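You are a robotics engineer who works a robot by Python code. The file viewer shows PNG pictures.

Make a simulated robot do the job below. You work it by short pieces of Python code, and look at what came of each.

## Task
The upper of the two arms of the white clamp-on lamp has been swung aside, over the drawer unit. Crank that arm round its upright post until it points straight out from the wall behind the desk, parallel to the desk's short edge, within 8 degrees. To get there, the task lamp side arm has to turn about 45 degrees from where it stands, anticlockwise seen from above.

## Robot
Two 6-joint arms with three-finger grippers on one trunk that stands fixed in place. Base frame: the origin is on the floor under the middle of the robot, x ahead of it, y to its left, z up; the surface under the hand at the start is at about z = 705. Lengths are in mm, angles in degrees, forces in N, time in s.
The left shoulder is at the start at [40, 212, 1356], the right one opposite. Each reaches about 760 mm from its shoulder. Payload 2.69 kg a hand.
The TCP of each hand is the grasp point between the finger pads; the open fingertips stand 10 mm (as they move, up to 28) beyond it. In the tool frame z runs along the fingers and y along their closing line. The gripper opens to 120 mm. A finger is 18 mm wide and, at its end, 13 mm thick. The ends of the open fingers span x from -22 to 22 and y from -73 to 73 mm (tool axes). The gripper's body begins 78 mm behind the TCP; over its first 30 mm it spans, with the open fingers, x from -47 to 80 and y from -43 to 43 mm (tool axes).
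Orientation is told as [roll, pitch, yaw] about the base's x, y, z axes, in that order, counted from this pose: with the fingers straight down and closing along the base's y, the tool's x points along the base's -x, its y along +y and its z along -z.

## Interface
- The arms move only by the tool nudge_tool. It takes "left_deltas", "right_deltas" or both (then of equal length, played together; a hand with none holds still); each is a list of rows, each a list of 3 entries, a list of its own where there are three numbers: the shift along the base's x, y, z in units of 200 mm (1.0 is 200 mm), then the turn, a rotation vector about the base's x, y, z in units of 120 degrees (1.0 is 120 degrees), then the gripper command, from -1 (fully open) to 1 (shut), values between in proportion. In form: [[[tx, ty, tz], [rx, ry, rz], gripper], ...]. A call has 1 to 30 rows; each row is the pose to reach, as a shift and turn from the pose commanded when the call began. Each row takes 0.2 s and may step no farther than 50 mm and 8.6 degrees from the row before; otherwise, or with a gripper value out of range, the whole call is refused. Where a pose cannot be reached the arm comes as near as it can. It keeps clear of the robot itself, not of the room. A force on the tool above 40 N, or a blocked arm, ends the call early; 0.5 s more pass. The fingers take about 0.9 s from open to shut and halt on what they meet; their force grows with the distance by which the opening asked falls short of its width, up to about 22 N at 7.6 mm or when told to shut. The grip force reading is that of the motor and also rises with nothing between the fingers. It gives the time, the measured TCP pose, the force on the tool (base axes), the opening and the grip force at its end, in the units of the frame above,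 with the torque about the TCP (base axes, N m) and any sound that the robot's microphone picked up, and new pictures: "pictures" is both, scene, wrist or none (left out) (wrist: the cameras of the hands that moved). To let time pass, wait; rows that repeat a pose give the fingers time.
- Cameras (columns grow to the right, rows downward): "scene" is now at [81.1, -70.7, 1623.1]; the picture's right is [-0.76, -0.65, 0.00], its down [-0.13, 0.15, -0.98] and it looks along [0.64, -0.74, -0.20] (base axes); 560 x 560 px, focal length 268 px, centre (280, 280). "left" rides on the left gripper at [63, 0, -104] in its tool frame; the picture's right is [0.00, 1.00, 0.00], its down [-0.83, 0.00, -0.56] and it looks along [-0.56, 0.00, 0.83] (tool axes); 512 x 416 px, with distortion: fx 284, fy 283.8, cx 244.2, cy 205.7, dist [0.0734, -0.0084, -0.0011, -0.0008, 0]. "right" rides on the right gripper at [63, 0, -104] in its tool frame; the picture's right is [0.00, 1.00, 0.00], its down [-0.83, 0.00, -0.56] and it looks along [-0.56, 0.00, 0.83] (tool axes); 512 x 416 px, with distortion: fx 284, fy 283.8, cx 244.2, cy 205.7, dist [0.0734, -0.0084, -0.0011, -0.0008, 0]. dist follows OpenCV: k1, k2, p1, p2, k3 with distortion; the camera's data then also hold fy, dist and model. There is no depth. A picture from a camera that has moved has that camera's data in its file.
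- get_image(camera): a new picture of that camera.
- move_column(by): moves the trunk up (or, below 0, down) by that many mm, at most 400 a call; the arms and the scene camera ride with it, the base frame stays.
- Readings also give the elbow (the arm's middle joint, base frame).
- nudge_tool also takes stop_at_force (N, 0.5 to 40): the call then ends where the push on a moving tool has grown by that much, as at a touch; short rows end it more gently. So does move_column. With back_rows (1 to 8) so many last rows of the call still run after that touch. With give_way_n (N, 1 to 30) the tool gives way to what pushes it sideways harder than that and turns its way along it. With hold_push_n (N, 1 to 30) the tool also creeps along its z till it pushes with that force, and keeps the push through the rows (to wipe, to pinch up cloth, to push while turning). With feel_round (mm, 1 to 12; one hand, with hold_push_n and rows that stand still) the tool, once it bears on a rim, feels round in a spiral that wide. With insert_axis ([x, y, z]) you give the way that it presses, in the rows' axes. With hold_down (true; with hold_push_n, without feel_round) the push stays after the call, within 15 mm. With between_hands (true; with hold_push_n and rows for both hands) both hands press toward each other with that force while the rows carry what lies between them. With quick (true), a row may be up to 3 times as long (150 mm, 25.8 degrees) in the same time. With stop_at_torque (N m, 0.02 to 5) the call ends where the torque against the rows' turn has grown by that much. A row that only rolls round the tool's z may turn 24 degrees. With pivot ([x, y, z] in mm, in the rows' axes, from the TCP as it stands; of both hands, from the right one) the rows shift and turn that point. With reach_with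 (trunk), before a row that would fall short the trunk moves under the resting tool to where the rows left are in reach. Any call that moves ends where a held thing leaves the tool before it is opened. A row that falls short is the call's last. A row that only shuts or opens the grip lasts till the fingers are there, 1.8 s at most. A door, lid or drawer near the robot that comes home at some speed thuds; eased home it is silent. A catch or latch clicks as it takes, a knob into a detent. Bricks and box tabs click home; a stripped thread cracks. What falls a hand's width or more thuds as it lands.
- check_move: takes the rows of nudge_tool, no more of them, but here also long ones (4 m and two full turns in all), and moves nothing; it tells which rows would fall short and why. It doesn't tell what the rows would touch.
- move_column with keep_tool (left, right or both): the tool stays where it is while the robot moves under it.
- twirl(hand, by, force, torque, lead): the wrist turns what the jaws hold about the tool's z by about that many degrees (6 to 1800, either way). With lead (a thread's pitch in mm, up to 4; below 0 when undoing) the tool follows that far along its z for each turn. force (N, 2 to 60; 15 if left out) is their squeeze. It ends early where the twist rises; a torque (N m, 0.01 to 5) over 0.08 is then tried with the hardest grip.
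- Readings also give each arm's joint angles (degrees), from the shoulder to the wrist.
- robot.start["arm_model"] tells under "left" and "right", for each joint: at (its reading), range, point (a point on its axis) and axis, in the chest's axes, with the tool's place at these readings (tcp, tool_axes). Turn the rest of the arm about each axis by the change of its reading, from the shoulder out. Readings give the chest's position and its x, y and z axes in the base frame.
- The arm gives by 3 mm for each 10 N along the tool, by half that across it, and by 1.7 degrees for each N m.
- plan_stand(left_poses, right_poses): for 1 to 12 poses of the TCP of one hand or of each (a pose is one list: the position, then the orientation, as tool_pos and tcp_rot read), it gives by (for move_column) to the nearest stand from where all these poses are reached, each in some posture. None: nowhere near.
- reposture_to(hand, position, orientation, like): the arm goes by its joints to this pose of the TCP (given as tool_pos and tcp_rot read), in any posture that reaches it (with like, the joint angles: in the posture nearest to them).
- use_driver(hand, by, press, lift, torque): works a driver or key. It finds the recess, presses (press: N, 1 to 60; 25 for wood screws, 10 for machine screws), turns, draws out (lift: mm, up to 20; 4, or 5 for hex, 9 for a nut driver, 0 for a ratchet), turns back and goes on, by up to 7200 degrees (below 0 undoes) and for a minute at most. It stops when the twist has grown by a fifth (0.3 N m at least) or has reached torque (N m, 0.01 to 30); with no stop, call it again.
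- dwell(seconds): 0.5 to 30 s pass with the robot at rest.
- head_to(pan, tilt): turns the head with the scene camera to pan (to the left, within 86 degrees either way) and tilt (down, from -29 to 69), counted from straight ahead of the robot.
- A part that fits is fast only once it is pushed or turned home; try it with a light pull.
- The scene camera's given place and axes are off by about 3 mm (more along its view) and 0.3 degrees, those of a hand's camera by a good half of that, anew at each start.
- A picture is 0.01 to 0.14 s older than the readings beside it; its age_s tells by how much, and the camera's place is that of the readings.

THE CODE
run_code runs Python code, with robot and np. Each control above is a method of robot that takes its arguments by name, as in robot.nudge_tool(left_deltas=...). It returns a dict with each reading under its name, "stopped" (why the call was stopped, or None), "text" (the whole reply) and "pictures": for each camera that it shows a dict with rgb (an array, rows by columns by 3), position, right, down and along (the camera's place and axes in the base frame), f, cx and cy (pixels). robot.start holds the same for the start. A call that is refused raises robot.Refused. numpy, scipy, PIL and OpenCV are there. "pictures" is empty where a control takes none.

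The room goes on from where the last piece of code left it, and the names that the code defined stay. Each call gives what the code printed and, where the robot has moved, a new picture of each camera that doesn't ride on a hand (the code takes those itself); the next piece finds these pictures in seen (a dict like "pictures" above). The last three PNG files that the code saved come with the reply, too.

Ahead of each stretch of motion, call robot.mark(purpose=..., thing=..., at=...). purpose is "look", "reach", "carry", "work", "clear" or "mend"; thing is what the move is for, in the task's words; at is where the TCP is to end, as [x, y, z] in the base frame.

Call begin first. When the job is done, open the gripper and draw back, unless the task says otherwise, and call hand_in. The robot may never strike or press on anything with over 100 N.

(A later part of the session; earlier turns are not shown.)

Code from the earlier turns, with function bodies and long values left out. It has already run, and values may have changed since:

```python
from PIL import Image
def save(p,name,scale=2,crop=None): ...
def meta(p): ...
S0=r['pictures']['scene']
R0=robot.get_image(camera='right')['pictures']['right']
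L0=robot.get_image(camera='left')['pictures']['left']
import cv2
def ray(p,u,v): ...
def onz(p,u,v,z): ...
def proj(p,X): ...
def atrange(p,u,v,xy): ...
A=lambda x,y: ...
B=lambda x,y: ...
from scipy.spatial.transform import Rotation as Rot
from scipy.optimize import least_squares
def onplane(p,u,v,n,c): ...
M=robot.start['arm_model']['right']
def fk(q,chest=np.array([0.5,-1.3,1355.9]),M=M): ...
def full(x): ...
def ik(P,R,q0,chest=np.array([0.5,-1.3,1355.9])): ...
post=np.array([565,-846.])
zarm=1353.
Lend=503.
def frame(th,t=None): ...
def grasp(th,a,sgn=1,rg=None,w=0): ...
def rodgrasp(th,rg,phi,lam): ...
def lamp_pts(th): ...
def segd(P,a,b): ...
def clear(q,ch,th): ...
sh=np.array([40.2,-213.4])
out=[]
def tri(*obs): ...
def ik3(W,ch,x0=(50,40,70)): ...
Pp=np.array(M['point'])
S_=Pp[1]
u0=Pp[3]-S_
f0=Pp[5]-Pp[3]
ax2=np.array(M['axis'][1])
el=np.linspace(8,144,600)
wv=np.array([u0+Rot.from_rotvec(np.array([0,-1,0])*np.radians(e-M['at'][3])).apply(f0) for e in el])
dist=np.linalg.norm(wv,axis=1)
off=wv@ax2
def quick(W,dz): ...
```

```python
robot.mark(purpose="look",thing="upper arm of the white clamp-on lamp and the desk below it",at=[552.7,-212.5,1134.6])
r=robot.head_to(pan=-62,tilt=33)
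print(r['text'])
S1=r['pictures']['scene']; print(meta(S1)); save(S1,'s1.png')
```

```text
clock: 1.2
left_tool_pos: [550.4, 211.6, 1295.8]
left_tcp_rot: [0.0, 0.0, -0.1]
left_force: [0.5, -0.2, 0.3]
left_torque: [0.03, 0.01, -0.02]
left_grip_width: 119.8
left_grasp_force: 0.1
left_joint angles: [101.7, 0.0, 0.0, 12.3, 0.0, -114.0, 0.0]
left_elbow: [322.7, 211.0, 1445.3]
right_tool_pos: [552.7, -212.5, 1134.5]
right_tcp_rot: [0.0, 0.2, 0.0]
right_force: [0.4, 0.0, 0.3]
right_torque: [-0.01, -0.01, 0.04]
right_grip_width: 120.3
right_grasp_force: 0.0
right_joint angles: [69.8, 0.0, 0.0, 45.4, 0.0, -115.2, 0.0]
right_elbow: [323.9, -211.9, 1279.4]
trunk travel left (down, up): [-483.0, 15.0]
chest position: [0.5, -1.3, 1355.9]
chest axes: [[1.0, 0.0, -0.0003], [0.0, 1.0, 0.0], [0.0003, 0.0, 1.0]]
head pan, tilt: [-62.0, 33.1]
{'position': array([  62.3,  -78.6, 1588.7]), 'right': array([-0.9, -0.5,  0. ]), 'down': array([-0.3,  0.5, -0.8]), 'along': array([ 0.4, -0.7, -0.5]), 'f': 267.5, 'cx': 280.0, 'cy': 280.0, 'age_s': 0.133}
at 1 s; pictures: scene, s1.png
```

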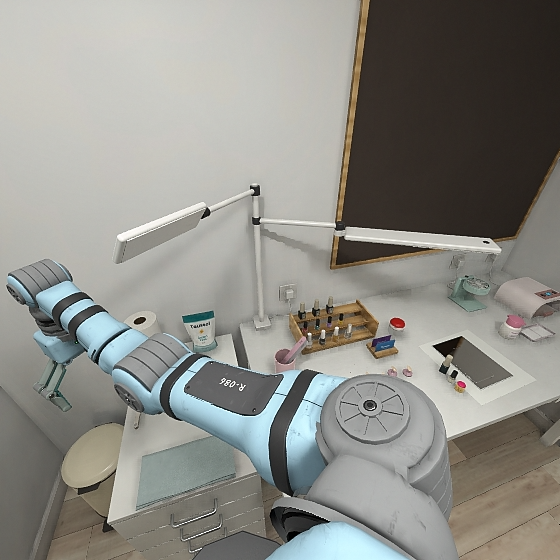

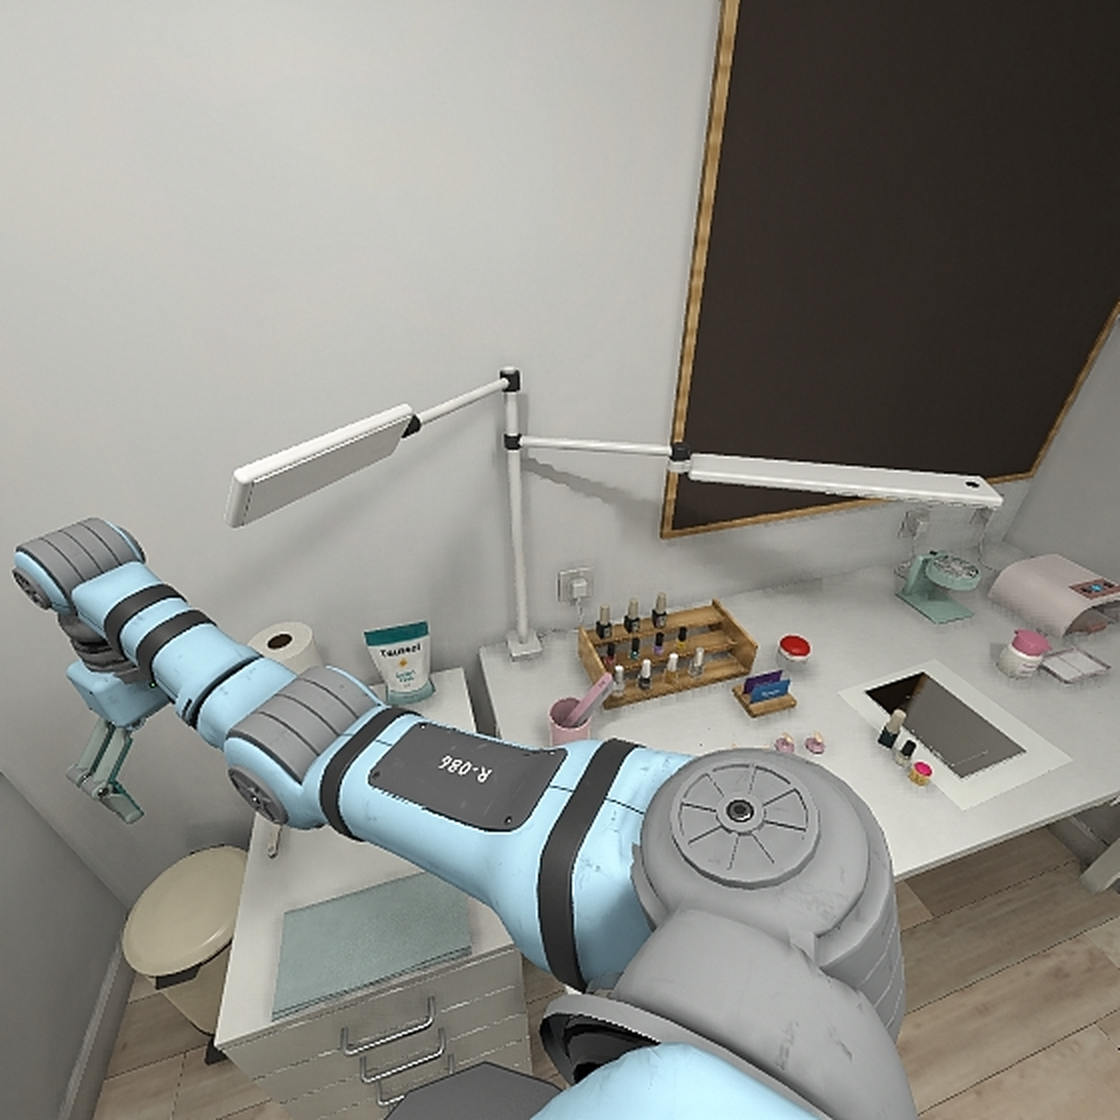

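```python
def blob(p,u,v,r=9,th=110):
    g=p['rgb'].astype(float).mean(2); u0_,v0_=int(round(u)),int(round(v))
    w=np.clip(th-g[v0_-r:v0_+r+1,u0_-r:u0_+r+1],0,50); yy,xx=np.mgrid[-r:r+1,-r:r+1]
    return u0_+(w*xx).sum()/w.sum(), v0_+(w*yy).sum()/w.sum()
F0=dict(hub=blob(S0,319,303),hub2=blob(S0,318,331),kn=blob(S0,272,323),kn2=blob(S0,408,346,6,70))
F1=dict(hub=blob(S1,255,190),hub2=blob(S1,256,221),kn=blob(S1,206,213),kn2=blob(S1,340,226,6,70))
for k in F0: print(k,F0[k],F1[k],tri((S0,*F0[k]),(S1,*F1[k])))
print('unit corner',tri((R0,324,62),(L0,106.5,53),(S1,107.5,521.5)))
for rg,phi,lam in ((195,45,42),(195,48,40),(195,42,45)):
  for dz in (-150,-180,-210,-240):
    v=[]
    for th in (90,105,120,135):
        P,R=rodgrasp(th,rg,phi,lam); v.append(quick(P-228*R[:,2],dz))
    print(rg,phi,lam,dz,[None if x is None else np.array(x) for x in v])
```

```text
hub (np.float64(319.5767178118746), np.float64(303.3983766955748)) (np.float64(255.49287749287748), np.float64(190.338081671415)) (array([ 560.7, -842.1, 1353.5]), [array([-0.1,  0. ]), array([ 0.1, -0.1])])
hub2 (np.float64(317.33758918512956), np.float64(331.7572912755038)) (np.float64(255.6279769064229), np.float64(220.64878518162135)) (array([ 558.3, -829.6, 1252.8]), [array([-0.,  0.]), array([ 0.1, -0.1])])
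kn (np.float64(272.43376242463745), np.float64(323.86589538862637)) (np.float64(205.79058129090208), np.float64(213.0914923649429)) (array([ 549.1, -584.5, 1356. ]), [array([-0.1,  0. ]), array([ 0.1, -0.1])])
kn2 (np.float64(407.72564935064935), np.float64(344.95999536178107)) (np.float64(340.27148337595906), np.float64(225.22289002557545)) (array([ 284.4, -924.6, 1253.4]), [array([ 0.1, -0.1]), array([-0.1,  0. ])])
unit corner (array([561.4, -79.1, 699. ]), [array([-0.5,  1.8]), array([-0.5, -1.3]), array([-0.2,  0.5])])
195 45 42 -150 [array([56.2, 39.4]), array([74.4, 58.6]), array([72.1, 85.1]), array([46.7, 81.4])]
195 45 42 -180 [array([54.7, 38.9]), array([73.2, 57.6]), array([70.9, 80.1]), array([44.9, 78.1])]
195 45 42 -210 [array([52.1, 38.1]), array([71.2, 55.9]), array([68.8, 75. ]), array([41.5, 74.1])]
195 45 42 -240 [array([48., 37.]), array([68.3, 53.6]), array([65.8, 70.1]), array([36. , 69.8])]
195 48 40 -150 [array([53. , 39.3]), array([71.8, 57.6]), array([69.6, 79.2]), array([43.7, 77.7])]
195 48 40 -180 [array([51.8, 39. ]), array([70.9, 56.9]), array([68.6, 76.9]), array([42.2, 75.8])]
195 48 40 -210 [array([49.3, 38.3]), array([69.1, 55.4]), array([66.8, 73.3]), array([39. , 72.7])]
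195 48 40 -240 [array([45.5, 37.3]), array([66.4, 53.5]), array([64. , 69.3]), array([33.6, 69. ])]
195 42 45 -150 [array([58.5, 38.8]), array([77.1, 58.9]), None, None]
195 42 45 -180 [array([56.7, 38.1]), array([75.7, 57.5]), array([73.9, 84.1]), array([49.5, 82.7])]
195 42 45 -210 [array([53.7, 37.2]), array([73.4, 55.5]), array([71.5, 76.4]), array([46. , 76.4])]
195 42 45 -240 [array([49.3, 36. ]), array([70.2, 53. ]), array([68.3, 70.5]), array([40.7, 71. ])]
at 1 s; pictures: none, as the robot has not moved
```

```python
robot.mark(purpose="reach",thing="upper arm of the white clamp-on lamp",at=[552.7,-212.5,914.5])
r=robot.move_column(by=-220)
print(r['text']); last=r
S2=robot.get_image(camera='scene')['pictures']['scene']; print(meta(S2)); save(S2,'s2.png'); save(S2,'a.png',6,(90,100,290,220))
```

```text
clock: 4.2
left_tool_pos: [550.7, 211.6, 1075.6]
left_tcp_rot: [0.0, -0.1, -0.1]
left_force: [-0.5, -0.3, -0.5]
left_torque: [-0.01, -0.01, -0.01]
left_grip_width: 119.8
left_grasp_force: 0.1
left_joint angles: [101.8, 0.0, 0.0, 12.2, 0.0, -113.9, 0.0]
left_elbow: [320.1, 210.3, 1223.5]
right_tool_pos: [551.9, -211.7, 916.7]
right_tcp_rot: [0.0, 0.2, 0.0]
right_force: [-0.1, -0.6, -0.7]
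right_torque: [0.01, 0.01, -0.01]
right_grip_width: 120.3
right_grasp_force: 0.0
right_joint angles: [69.8, 0.0, 0.0, 45.2, 0.0, -115.1, 0.0]
right_elbow: [323.0, -212.5, 1060.5]
trunk travel left (down, up): [-263.0, 235.0]
chest position: [0.7, 0.7, 1135.2]
chest axes: [[1.0, 0.0, -0.0001], [0.0, 1.0, 0.0], [0.0001, 0.0, 1.0]]
head pan, tilt: [-62.0, 33.1]
{'position': array([  62. ,  -78.6, 1369. ]), 'right': array([-0.9, -0.5,  0. ]), 'down': array([-0.3,  0.5, -0.8]), 'along': array([ 0.4, -0.7, -0.5]), 'f': 267.5, 'cx': 280.0, 'cy': 280.0, 'age_s': 0.137}
at 4 s; pictures: scene, s2.png, a.png
```

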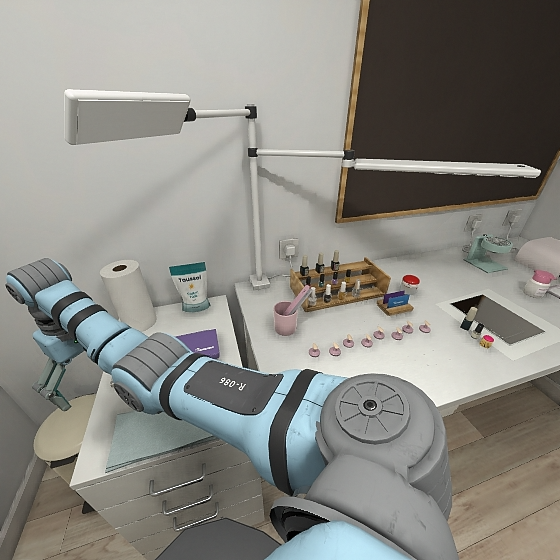

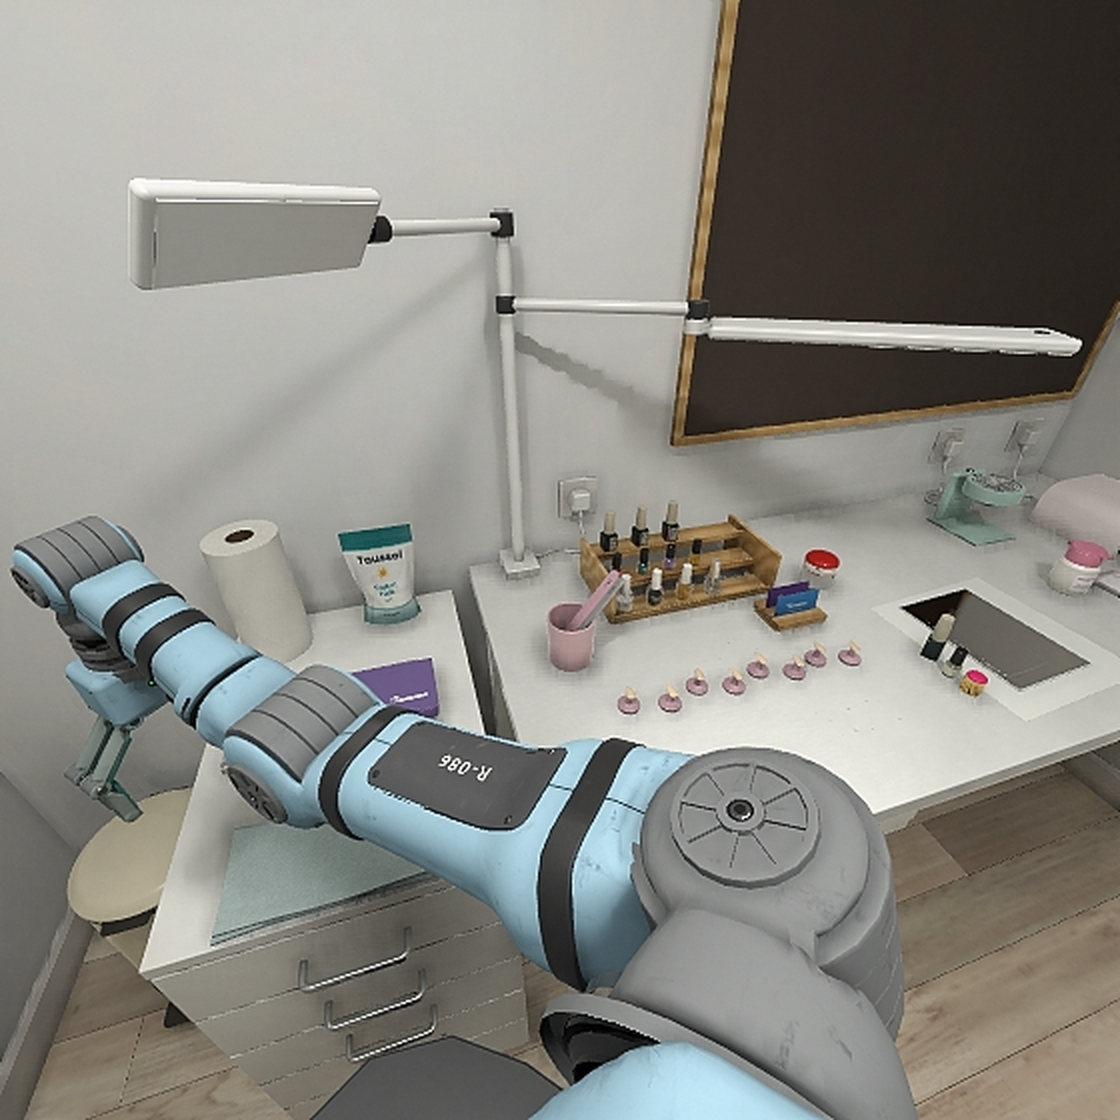

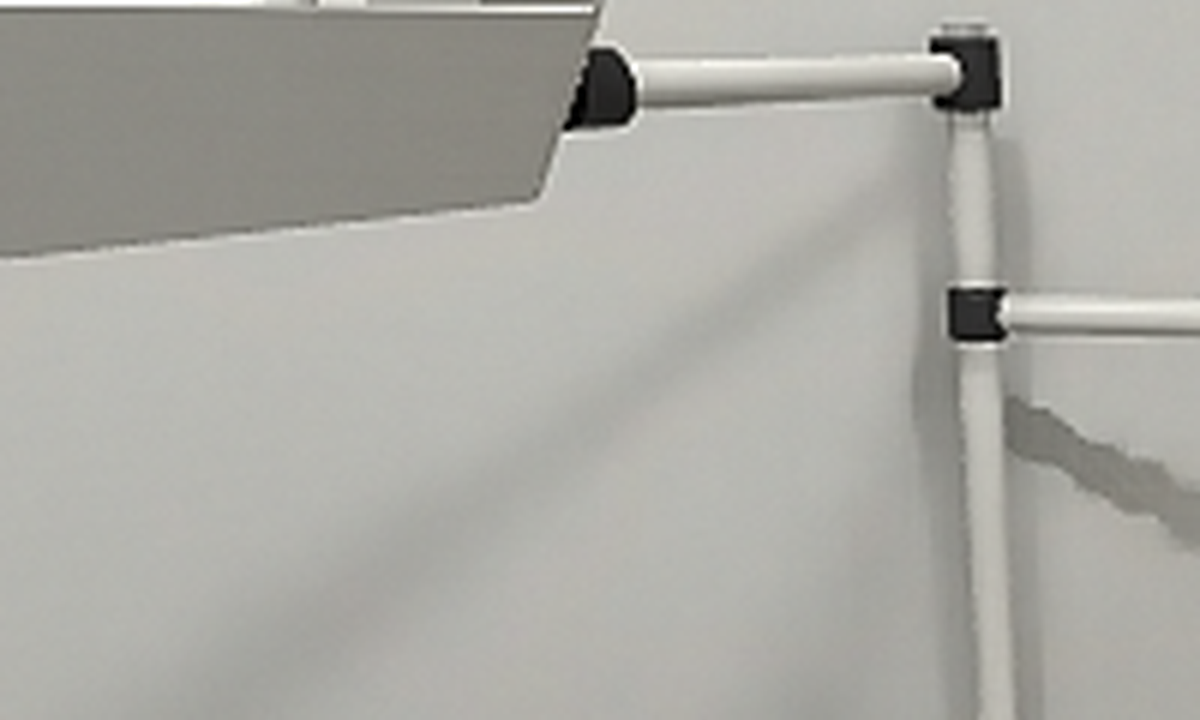

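```python
F2=dict(hub=blob(S2,251,112),hub2=blob(S2,252,152),kn=blob(S2,190,114),kn2=blob(S2,349,155,6,70))
for k in F0: print(k,np.array(F2[k]),tri((S0,*F0[k]),(S1,*F1[k]),(S2,*F2[k])))
def sheet(items,name,half=20,sc=10):
    ims=[]
    for p,u,v in items:
        ims.append(np.array(Image.fromarray(p['rgb']).crop((u-half,v-half,u+half,v+half)).resize((2*half*sc,)*2,Image.BICUBIC)))
    Image.fromarray(np.hstack(ims)).save(name)
sheet([(S0,319,303),(S1,255,190),(S2,251,112)],'a.png')
sheet([(S0,272,323),(S1,206,213),(S2,190,114)],'b.png',25,8)
sheet([(S0,192,354),(S1,119,247),(S2,72,117)],'c.png',33,6)
```

```text
hub [251.4 112. ] (array([ 559.9, -840.2, 1354. ]), [array([-0.2,  0.1]), array([ 0. , -0.1]), array([0.2, 0. ])])
hub2 [252. 152.] (array([ 562.1, -835.2, 1250.1]), [array([-0.1, -0. ]), array([ 0.1, -0. ]), array([0.1, 0. ])])
kn [190.1 114.9] (array([ 556.2, -591.5, 1352.4]), [array([-0.3, -0. ]), array([0., 0.]), array([ 0.4, -0. ])])
kn2 [349.1 154.9] (array([ 288.3, -939.6, 1247.2]), [array([ 0.1, -0.2]), array([-0.1,  0.1]), array([ 0.1, -0. ])])
at 4 s; pictures: a.png, b.png, c.png
```

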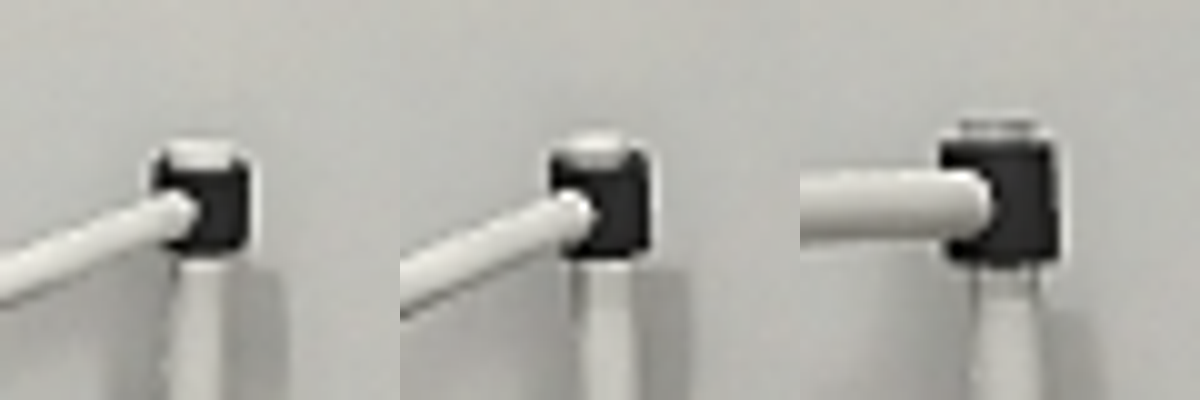

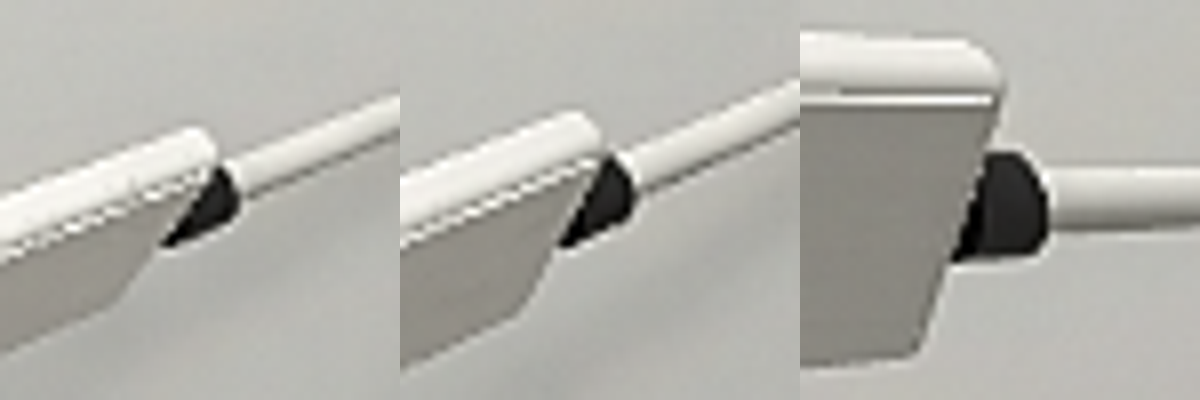

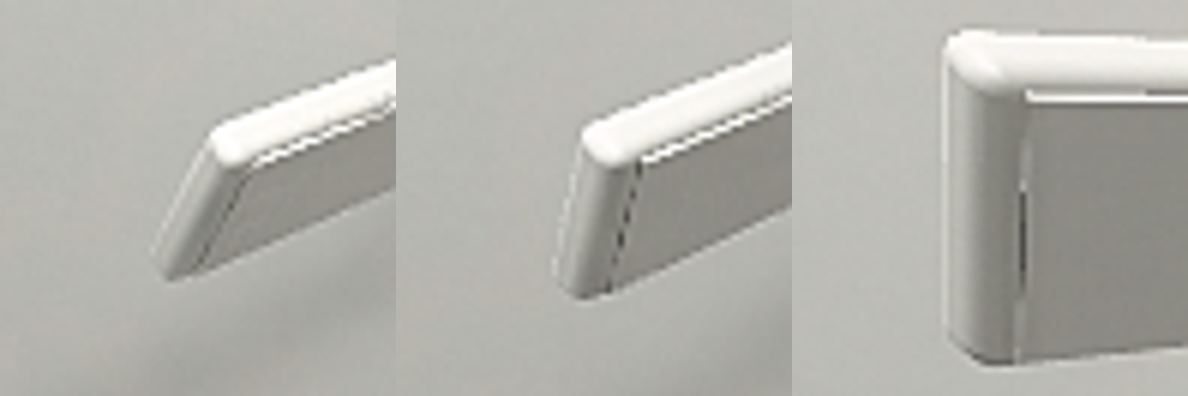

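```python
def pick(items,pts,half,sc):
    return [(p,u-half+(x-i*2*half*sc)/sc-0.5,v-half+y/sc-0.5) for i,((p,u,v),(x,y)) in enumerate(zip(items,pts))]
Ia=[(S0,319,303),(S1,255,190),(S2,251,112)];Ib=[(S0,272,323),(S1,206,213),(S2,190,114)];Ic=[(S0,192,354),(S1,119,247),(S2,72,117)]
O=dict(hub=pick(Ia,[(201,203),(601,203),(1000,202)],20,10),
 rodend=pick(Ib,[(222,190),(618,185),(1020,200)],25,8),
 dif_ti=pick(Ib,[(212,168),(606,156),(998,103)],25,8),
 dif_bi=pick(Ib,[(113,303),(521,315),(918,353)],25,8),
 dif_to=pick(Ic,[(252,172),(641,166),(1028,100)],33,6),
 dif_bo=pick(Ic,[(197,270),(609,292),(1020,363)],33,6),
 end=pick(Ic,[(193,207),(585,217),(975,200)],33,6))
T={k:tri(*v)[0] for k,v in O.items()}
for k,v in O.items(): print(k,tri(*v))
for a,b in (('dif_ti','dif_bi'),('dif_to','dif_bo')):
    d=T[b]-T[a]; print(np.linalg.norm(d),np.degrees(np.arctan2(-d[2],d[0])))
print('desk corner',tri((S0,289,442),(S1,239,324),(S2,234.5,283.5)))
print('post base',tri((S0,*B(331,381)),(S1,261.5,319.5),(S2,259,279.5)))
print('file tip',tri((S0,366,479),(S1,303.5,337.5),(S2,307,286.5)))
```

```text
hub (array([ 564.7, -842.3, 1354.7]), [array([-0. ,  0.1]), array([-0. , -0.1]), array([0.1, 0. ])])
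rodend (array([ 561.3, -604.5, 1354.7]), [array([-0.3,  0.1]), array([-0.3, -0.1]), array([ 0.8, -0. ])])
dif_ti (array([ 537.5, -575.4, 1376.5]), [array([0.2, 0.1]), array([-0.5, -0.2]), array([0.3, 0.1])])
dif_bi (array([ 577.8, -568.9, 1319. ]), [array([0.4, 0.2]), array([ 0.1, -0.3]), array([-0.7,  0.1])])
dif_to (array([ 531.6, -348.3, 1375.8]), [array([ 0.1, -0.3]), array([0. , 0.4]), array([ 0. , -0.1])])
dif_bo (array([ 583. , -353. , 1316.8]), [array([-0.6,  0.4]), array([ 0. , -0.4]), array([ 0.8, -0. ])])
end (array([ 559.9, -342.2, 1355.2]), [array([ 0.3, -0.1]), array([ 0.3, -0.1]), array([-0.8,  0.1])])
70.58496436759016 54.99111928422771
78.42201798558212 48.93557049849641
desk corner (array([ 661.3, -803.4,  751.3]), [array([-0.1,  0.8]), array([ 0. , -0.7]), array([0.1, 0.1])])
post base (array([ 572. , -855.4,  769.3]), [array([-0.2, -0.3]), array([-0.1,  0.3]), array([ 0.3, -0.1])])
file tip (array([ 310.4, -723. ,  898.5]), [array([ 0.1, -0. ]), array([0., 0.]), array([-0.1,  0. ])])
at 4 s; pictures: none, as the robot has not moved
```

```python
post=np.array([565,-843.]); zarm=1354.7; Lend=502; tilt=52; th0=90.5
ch=np.array(last['chest position'])
def G(th,rg=185,phi=48,lam=42,back=8):
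    P,R=rodgrasp(th,rg,phi,lam); return P-back*R[:,2],R
for phi,lam in ((48,42),(45,44),(52,40)):
  for qi in (np.array([70,40,0,50,-70,-20,0.]),):
    q=qi; print(phi,lam)
    for b in (130,60):
        P,R=G(th0,phi=phi,lam=lam,back=b); q,e=ik(P,R,q,ch); print('  pre',b,P,q,round(e,1))
    for th in np.linspace(th0,135,10):
        P,R=G(th,phi=phi,lam=lam); q,e=ik(P,R,q,ch); pts=fk(q,ch)[2]
        print('   ',round(th),q,round(e,1),'elb',pts[3],'clr',clear(q,ch,th))
```

```text
48 42
  pre 130 [ 498.  -571.6 1282.9] [ 43.9  43.9   0.   93.  -47.8 -43.8   2.7] 0.0
  pre 60 [ 533.2 -618.1 1321.6] [ 60.5  40.9   0.   70.9 -53.6 -29.3   4.3] 0.0
    90 [ 77.4  38.    0.   45.8 -80.1 -17.5  24.1] 0.0 elb [ 272.  -391.7 1112. ] clr [303.5 103.8  14.2]
    95 [ 71.2  42.9   0.   56.  -51.6 -15.9   4.2] 0.0 elb [ 252.6 -411.  1092.5] clr [300.4 103.8  14.2]
    100 [ 66.4  48.3   0.   62.3 -29.2 -15.   -9. ] 0.0 elb [ 230.2 -430.2 1082.5] clr [294.8 103.8  14.2]
    105 [ 62.1  54.    0.   66.1 -10.3 -13.5 -18.1] 0.0 elb [ 205.7 -448.5 1079.1] clr [287.5 103.8  14.2]
    110 [ 58.2  59.7   0.   67.5   9.8 -10.8 -28.4] 0.0 elb [ 180.6 -464.5 1081. ] clr [276.6 103.8  14.2]
    115 [ 54.8  65.2   0.   66.8  44.4  -7.5 -53.8] 0.0 elb [ 157.  -477.4 1086.9] clr [258.5 103.8  14.2]
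    120 [  52.5   69.6    0.    63.9  104.1   -8.4 -105.9] 0.0 elb [ 138.2 -486.2 1095.3] clr [235.6 103.8  14.2]
    125 [  53.1   72.3    0.    58.5  132.   -16.3 -129.2] 0.0 elb [ 128.2 -490.7 1104.1] clr [208.6 103.8  14.2]
    130 [  59.3   72.4    0.    49.9  134.8  -28.4 -132.8] 0.0 elb [ 130.9 -490.7 1113.8] clr [176.4 103.8  14.2]
    135 [  75.1   69.7    0.    35.2  125.7  -44.9 -134.2] 0.0 elb [ 145.6 -486.4 1136. ] clr [131.5 103.4  14.2]
45 44
  pre 130 [ 496.5 -568.3 1288.6] [ 45.9  43.3   0.   95.3 -41.8 -47.5  -6.4] 0.0
  pre 60 [ 532.5 -616.6 1324.2] [ 61.5  40.5   0.   72.9 -45.8 -32.8  -6.3] 0.0
    90 [ 77.6  37.7   0.   48.4 -64.6 -19.7   6.4] 0.0 elb [ 272.8 -390.7 1112.6] clr [302.6 100.9  12.1]
    95 [ 71.7  42.8   0.   58.1 -39.  -19.6 -10.6] 0.0 elb [ 253.4 -410.4 1094.1] clr [298.8 100.9  12.1]
    100 [ 67.   48.3   0.   64.4 -19.5 -19.6 -20.8] 0.0 elb [ 230.7 -430.2 1084.6] clr [293.1 100.9  12.1]
    105 [ 62.8  54.2   0.   68.   -2.8 -18.5 -27.6] 0.0 elb [ 205.6 -449.1 1081.5] clr [286.  100.9  12.1]
    110 [ 58.9  60.2   0.   69.4  14.4 -16.  -34.9] 0.0 elb [ 179.6 -465.6 1083.6] clr [275.8 100.9  12.1]
    115 [ 55.3  65.9   0.   68.7  38.8 -12.5 -49.8] 0.0 elb [ 154.8 -478.9 1089.9] clr [258.4 100.9  12.1]
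    120 [ 52.8  70.6   0.   65.7  80.4 -11.  -83.5] 0.0 elb [ 134.6 -487.9 1098.6] clr [235.9 100.9  12.1]
    125 [  53.1   73.5    0.    60.4  116.5  -16.5 -114.9] 0.0 elb [ 123.7 -492.4 1107.5] clr [209.1 100.9  12.1]
    130 [  59.2   73.5    0.    51.9  126.1  -28.1 -125.4] 0.0 elb [ 126.2 -492.4 1116.4] clr [177.  100.9  12.1]
    135 [  74.7   70.7    0.    37.8  120.1  -44.3 -130. ] 0.0 elb [ 141.3 -488.  1136.4] clr [132.9 100.3  12.1]
52 40
  pre 130 [ 501.3 -575.  1276.2] [ 42.9  43.3   0.   89.  -58.1 -40.   15.4] 0.0
  pre 60 [ 534.8 -619.7 1318.5] [ 60.2  40.6   0.   67.1 -68.  -26.3  21.1] 0.0
    90 [  78.4   37.7    0.    40.9 -106.   -17.8   52.2] 0.0 elb [ 273.1 -390.7 1115.7] clr [300.3 105.8  16.4]
    95 [ 71.5  42.5   0.   52.2 -78.5 -13.5  33.3] 0.0 elb [ 254.2 -409.4 1093.1] clr [298.7 105.8  16.4]
    100 [ 66.3  47.7   0.   59.1 -54.2 -11.   18.1] 0.0 elb [ 232.4 -428.  1081.5] clr [293.6 105.8  16.4]
    105 [ 61.9  53.1   0.   63.2 -33.8  -8.6   7.1] 0.0 elb [ 208.8 -445.8 1077. ] clr [286.2 105.8  16.4]
    110 [ 58.1  58.6   0.   64.9 -12.6  -5.3  -4.5] 0.0 elb [ 184.8 -461.5 1077.9] clr [275.1 105.8  16.4]
    115 [ 54.8  63.7   0.   64.5  70.3  -2.  -78.5] 0.0 elb [ 162.5 -474.2 1083. ] clr [257.1 105.8  16.4]
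    120 [  52.7   68.     0.    61.9  142.1   -7.5 -142.7] 0.0 elb [ 144.6 -483.1 1090.8] clr [234.4 105.8  16.4]
    125 [  53.3   70.6    0.    56.7  149.   -16.6 -144.8] 0.0 elb [ 134.8 -488.  1099.5] clr [207.8 105.8  16.4]
    130 [  59.    71.     0.    48.3  145.1  -28.4 -140.9] 0.0 elb [ 136.6 -488.5 1109.9] clr [176.4 105.8  16.4]
    135 [  74.2   68.8    0.    33.6  133.4  -44.5 -138.5] 0.0 elb [ 150.  -484.7 1133.1] clr [132.4 105.8  16.4]
at 4 s; pictures: none, as the robot has not moved
```

```python
def lamp_dense(th):
    er,ew,en=frame(th); H=np.r_[post,zarm]
    pl=[H+r*er+w*ew+n*en for r in np.linspace(264,Lend,60) for w in np.linspace(-43,43,15) for n in (-11,10)]
    kn=[H+r*er+16*(np.cos(a)*ew+np.sin(a)*en) for r in (237,245,255,264) for a in np.linspace(0,6.28,24)]
    return np.array(pl+kn)
def boxd(Pt,lo_,hi_): return np.linalg.norm(np.maximum(0,np.maximum(np.array(lo_)-Pt,Pt-np.array(hi_))),axis=1).min()
def gclear(P,R,Lp,half=45):
    Pt=(Lp-P)@R
    return np.array([boxd(Pt,[-22,-half,-78],[22,half,28]),boxd(Pt,[-47,-43,-150],[80,43,-78])])
Lp0=lamp_dense(th0)
for rg in (185,):
 for phi,lam in ((45,44),(42,45),(40,46),(37,47),(37,49),(34,49),(40,48)):
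    q=np.array([70,40,0,50,-50,-20,0.]); Q=[];E=[]
    for th in np.linspace(th0,135,19):
        P,R=G(th,rg,phi,lam); q,e=ik(P,R,q,ch); Q.append(q);E.append(e)
    Q=np.array(Q)
    print(rg,phi,lam,'err',round(max(E),1),'elbow min',Q[:,3].min().round(),'abd',Q[:,1].max().round(),'pitch',Q[:,5].max().round(),'roll',Q[[0,-1],4],'maxstep',np.abs(np.diff(Q,axis=0)).max().round(),'clr',gclear(*G(th0,rg,phi,lam),Lp0))
```

```text
185 45 44 err 0.0 elbow min 38.0 abd 74.0 pitch -11.0 roll [-64.6 120.1] maxstep 23.0 clr [ 4.3 13.2]
185 42 45 err 0.0 elbow min 37.0 abd 74.0 pitch -15.0 roll [-53.6 113.6] maxstep 18.0 clr [ 3.6 13.6]
185 40 46 err 0.0 elbow min 38.0 abd 74.0 pitch -17.0 roll [-48.3 109.6] maxstep 16.0 clr [ 2.7 13.5]
185 37 47 err 0.0 elbow min 37.0 abd 74.0 pitch -21.0 roll [-41.8 103.4] maxstep 14.0 clr [ 1.8 12.5]
185 37 49 err 0.0 elbow min 42.0 abd 75.0 pitch -22.0 roll [-45.1 103.2] maxstep 14.0 clr [0.1 9.2]
185 34 49 err 0.0 elbow min 40.0 abd 74.0 pitch -26.0 roll [-39.   97.5] maxstep 12.0 clr [0. 7.]
185 40 48 err 0.0 elbow min 43.0 abd 75.0 pitch -18.0 roll [-50.8 109.4] maxstep 16.0 clr [ 1.  10.1]
at 4 s; pictures: none, as the robot has not moved
```

```python
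GP=dict(rg=180,phi=40,lam=46)
R00=np.diag([-1.,1,-1])
def pose_of(r): return np.array(r['right_tool_pos']),Rot.from_euler('xyz',r['right_tcp_rot'],degrees=True).as_matrix()@R00
def rows_from(P0,R0_,poses,grips):
    return [[((P-P0)/200).tolist(),(np.degrees(Rot.from_matrix(R@R0_.T).as_rotvec())/120).tolist(),float(g)] for (P,R),g in zip(poses,grips)]
def steps(P0,R0_,poses):
    pp=[(P0,R0_)]+list(poses)
    return np.array([(np.linalg.norm(b[0]-a[0]),np.degrees(Rot.from_matrix(b[1]@a[1].T).magnitude())) for a,b in zip(pp,pp[1:])])
def ease(n,k=3):
    w=np.ones(n); ramp=np.arange(1,k+1)/(k+1); w[:k]=ramp; w[-k:]=np.minimum(w[-k:],ramp[::-1]); return np.cumsum(w)/w.sum()
gcmd=lambda w:1-2*w/120
Pc,Rc=pose_of(last); qc=np.array(last['right_joint angles'])
Ppre,Rpre=G(th0,back=110,**GP); qpre,e=ik(Ppre,Rpre,[50,40,0,90,-40,-50,0],ch); print(Ppre,qpre,e)
ss=ease(22)
path=[fk(qc+(qpre-qc)*s,ch)[:2] for s in ss]; path=[(P,Rot.from_matrix(R).as_matrix()) for P,R in path]
for (P,R),s in zip(path,ss): print(P,gclear(P,R,Lp0,73),clear(qc+(qpre-qc)*s,ch,th0))
print(steps(Pc,Rc,path).max(0))
rows=rows_from(Pc,Rc,path,[gcmd(120-50*s) for s in ss])
print(robot.check_move(right_deltas=rows)['text'])
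allp=path[1::2]+[G(th0,**GP)]+[G(t,**GP) for t in np.linspace(th0,137,17)[1:]]
print(robot.check_move(right_deltas=rows_from(Pc,Rc,allp,[0]*len(allp)))['text'])
```

```text
[ 504.2 -584.4 1305.6] [ 52.5  43.1   0.   91.3 -33.9 -48.1 -18.2] 2.922712758647937e-13
[ 557.  -218.5  916.2] [322.6 259.8] [318.3 165.3 170.3]
[ 564.6 -233.   917.5] [317.2 253.1] [318.4 159.7 164.7]
[ 575.3 -255.4  920.6] [309.1 242.7] [318.8 151.9 156.9]
[ 587.8 -286.1  926.9] [298.5 229.4] [320.  142.8 147.8]
[ 598.3 -317.6  935.7] [286.5 217. ] [321.6 135.3 140.3]
[ 606.4 -349.2  947.1] [272.6 205.2] [323.9 129.5 134.5]
[ 612.2 -380.7  960.9] [257.  192.8] [326.6 125.4 130.4]
[ 615.7 -411.6  977.2] [239.7 179.9] [329.8 123.  128. ]
[ 616.7 -441.4  995.9] [221.1 166.8] [333.5 122.3 127.3]
[ 615.4 -469.6 1016.8] [201.4 153.9] [337.6 123.1 128.1]
[ 611.9 -495.9 1039.8] [181.3 142. ] [342.1 124.5 129.5]
[ 606.2 -519.7 1064.7] [161.4 131.7] [346.9 126.2 131.2]
[ 598.6 -540.7 1091.1] [142.7 123.6] [352.  129.1 132.7]
[ 589.3 -558.7 1118.8] [126.3 115.5] [357.4 132.1 128. ]
[ 578.6 -573.1 1147.5] [105.4 101. ] [362.8 135.9 115.5]
[ 566.5 -584.  1176.8] [85.3 90.1] [367.9 140.6 102. ]
[ 553.5 -590.9 1206.3] [68.3 86.1] [373.3 146.2  91.6]
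[ 539.8 -594.  1235.7] [45.8 85.4] [378.6 151.7  84.7]
[ 525.7 -593.1 1264.5] [35.1 84.9] [383.6 157.8  81.9]
[ 514.9 -589.8 1285.4] [30.  84.6] [387.5 161.8  82.4]
[ 507.8 -586.4 1298.9] [27.1 84.4] [390.1 164.3  80.7]
[ 504.2 -584.4 1305.6] [25.2 84.3] [391.4 165.6  80.1]
[35.2  7. ]
every row is in reach
every row is in reach
at 4 s; pictures: scene
```

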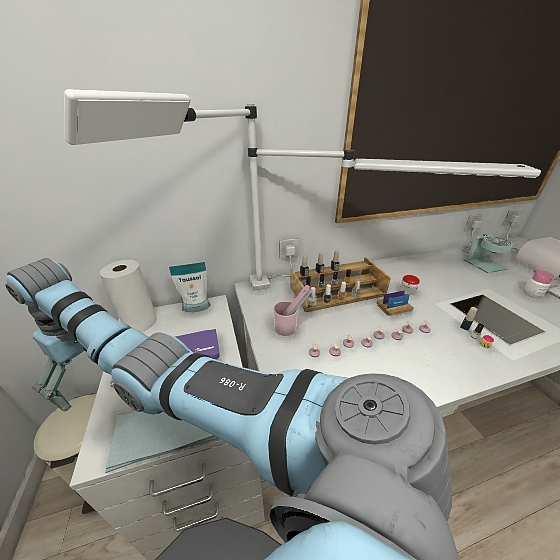

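```python
robot.mark(purpose="reach",thing="upper arm of the white clamp-on lamp",at=Ppre.round(1).tolist())
r=robot.nudge_tool(right_deltas=rows,pictures='both'); last=r
def show(r):
    for k in r:
        if k.startswith('right') or k in('stopped','clock','chest position') or 'sound' in k: print(k,r[k])
print(r['text'])
Pcmd,Rcmd=path[-1]
R1=robot.get_image(camera='right')['pictures']['right']; S3=robot.get_image(camera='scene')['pictures']['scene']
def overlay(p,th,name,sc=2):
    im=cv2.resize(p['rgb'],None,fx=sc,fy=sc,interpolation=cv2.INTER_CUBIC)
    er,ew,en=frame(th); H=np.r_[post,zarm]
    for X,c in [(H+r_*er,(255,0,0)) for r_ in (0,50,100,150,238,Lend)]+[(H+180*er,(0,200,0))]+[(H+r_*er+w*ew-10*en,(0,0,255)) for r_ in (266,Lend) for w in (-42,42)]:
        if (X-p['position'])@p['along']<20: continue
        u=(proj(p,X)+0.5)*sc
        if np.abs(u).max()<5000: cv2.circle(im,(int(u[0]),int(u[1])),3,c,-1)
    Image.fromarray(im).save(name)
overlay(R1,th0,'a.png'); overlay(S3,th0,'b.png')
```

```text
clock: 9.0
left_tool_pos: [552.0, 211.2, 1074.8]
left_tcp_rot: [0.0, -0.1, -0.1]
left_force: [0.5, -1.1, -0.7]
left_torque: [0.01, -0.03, -0.01]
left_grip_width: 119.8
left_grasp_force: 0.1
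left_joint angles: [101.7, 0.0, 0.0, 12.2, 0.0, -113.8, 0.0]
left_elbow: [322.3, 213.7, 1222.2]
right_tool_pos: [505.5, -585.5, 1305.8]
right_tcp_rot: [-120.3, -27.5, 52.1]
right_force: [-0.4, -0.3, 0.3]
right_torque: [-0.03, 0.01, -0.01]
right_grip_width: 70.8
right_grasp_force: 0.0
right_joint angles: [52.5, 43.0, 0.0, 91.0, -34.3, -47.8, -17.9]
right_elbow: [227.6, -410.4, 1028.4]
right joints allow a turn about the tool's z of: [190.0, -150.0]
trunk travel left (down, up): [-263.0, 235.0]
chest position: [0.9, 0.5, 1135.3]
chest axes: [[1.0, 0.0, -0.0002], [0.0, 1.0, 0.0002], [0.0002, -0.0002, 1.0]]
head pan, tilt: [-62.0, 33.1]
at 9 s; pictures: scene, a.png, b.png
```

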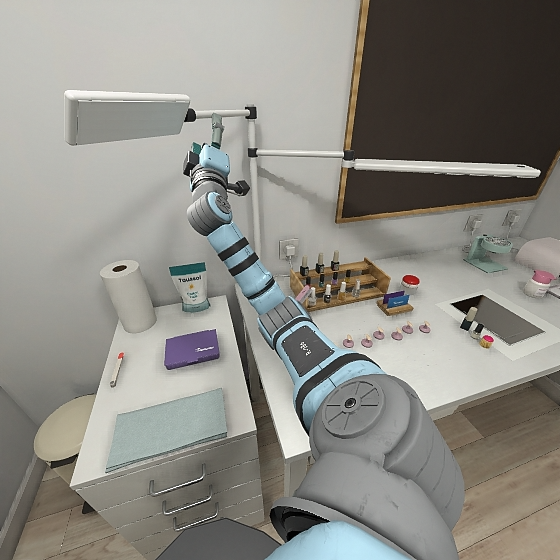

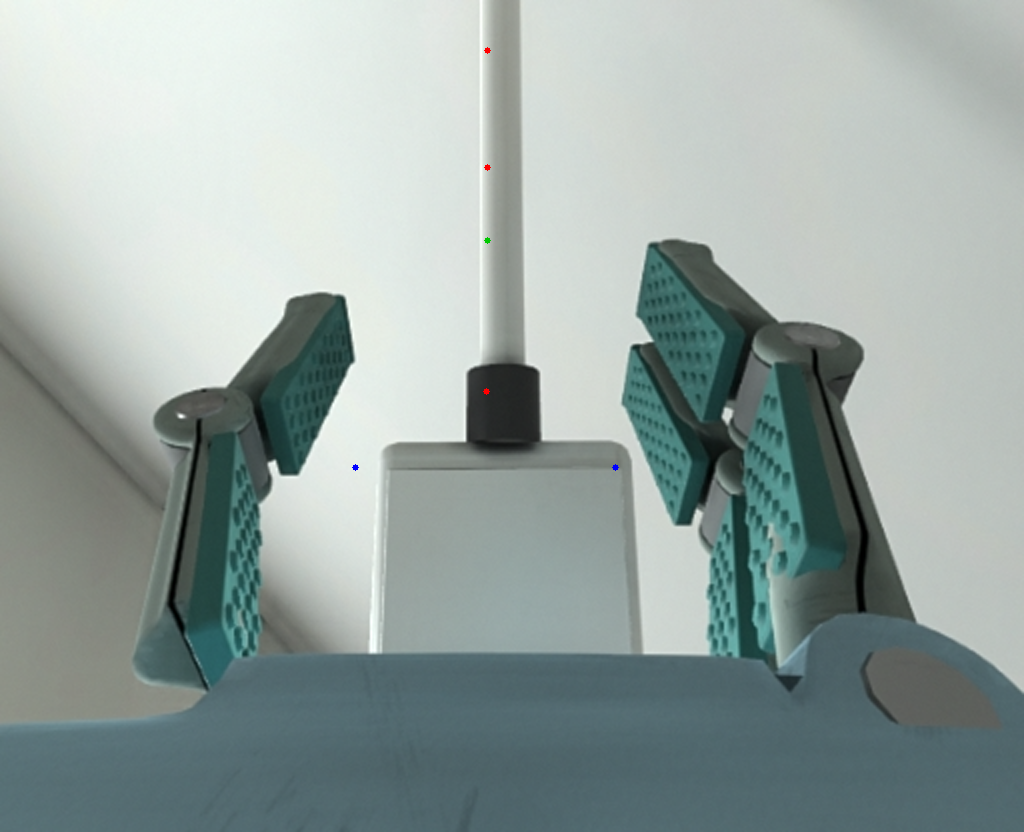

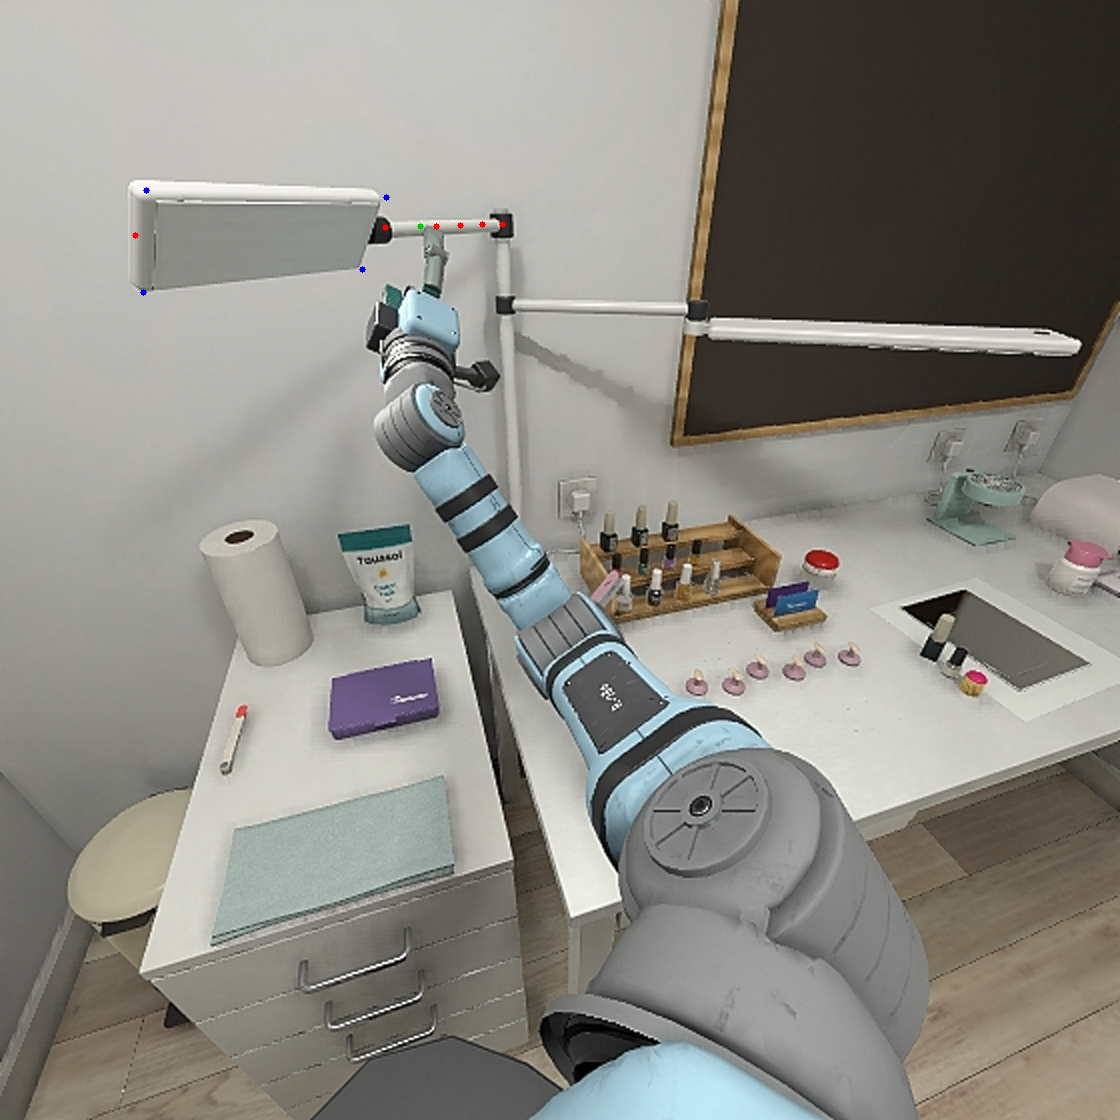

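```python
def crop_ov(p,box,sc,pts,name):
    im=np.array(Image.fromarray(p['rgb']).crop(box).resize(((box[2]-box[0])*sc,(box[3]-box[1])*sc),Image.BICUBIC))
    for X,c in pts:
        u=(proj(p,X)+0.5-np.array(box[:2]))*sc; cv2.circle(im,(int(u[0]),int(u[1])),3,c,-1)
    Image.fromarray(im).save(name)
Pm,Rm=pose_of(last)
crop_ov(S3,(165,95,275,215),9,[(Pm+Rm@np.array([-47,y,z]),(255,0,0)) for y in (-43,0,43) for z in (-78,-108,-138)]+[(Pm+Rm@np.array([0,-41,22]),(0,255,0)),(Pm+Rm@np.array([63,0,-104]),(0,255,0)),(Pm+Rm@np.array([0,0,-220]),(0,255,0))],'a.png')
crop_ov(R1,(170,160,340,260),6,[],'b.png')
crop_ov(S3,(50,240,330,500),4,[],'c.png')
```

```text
at 9 s; pictures: a.png, b.png, c.png
```

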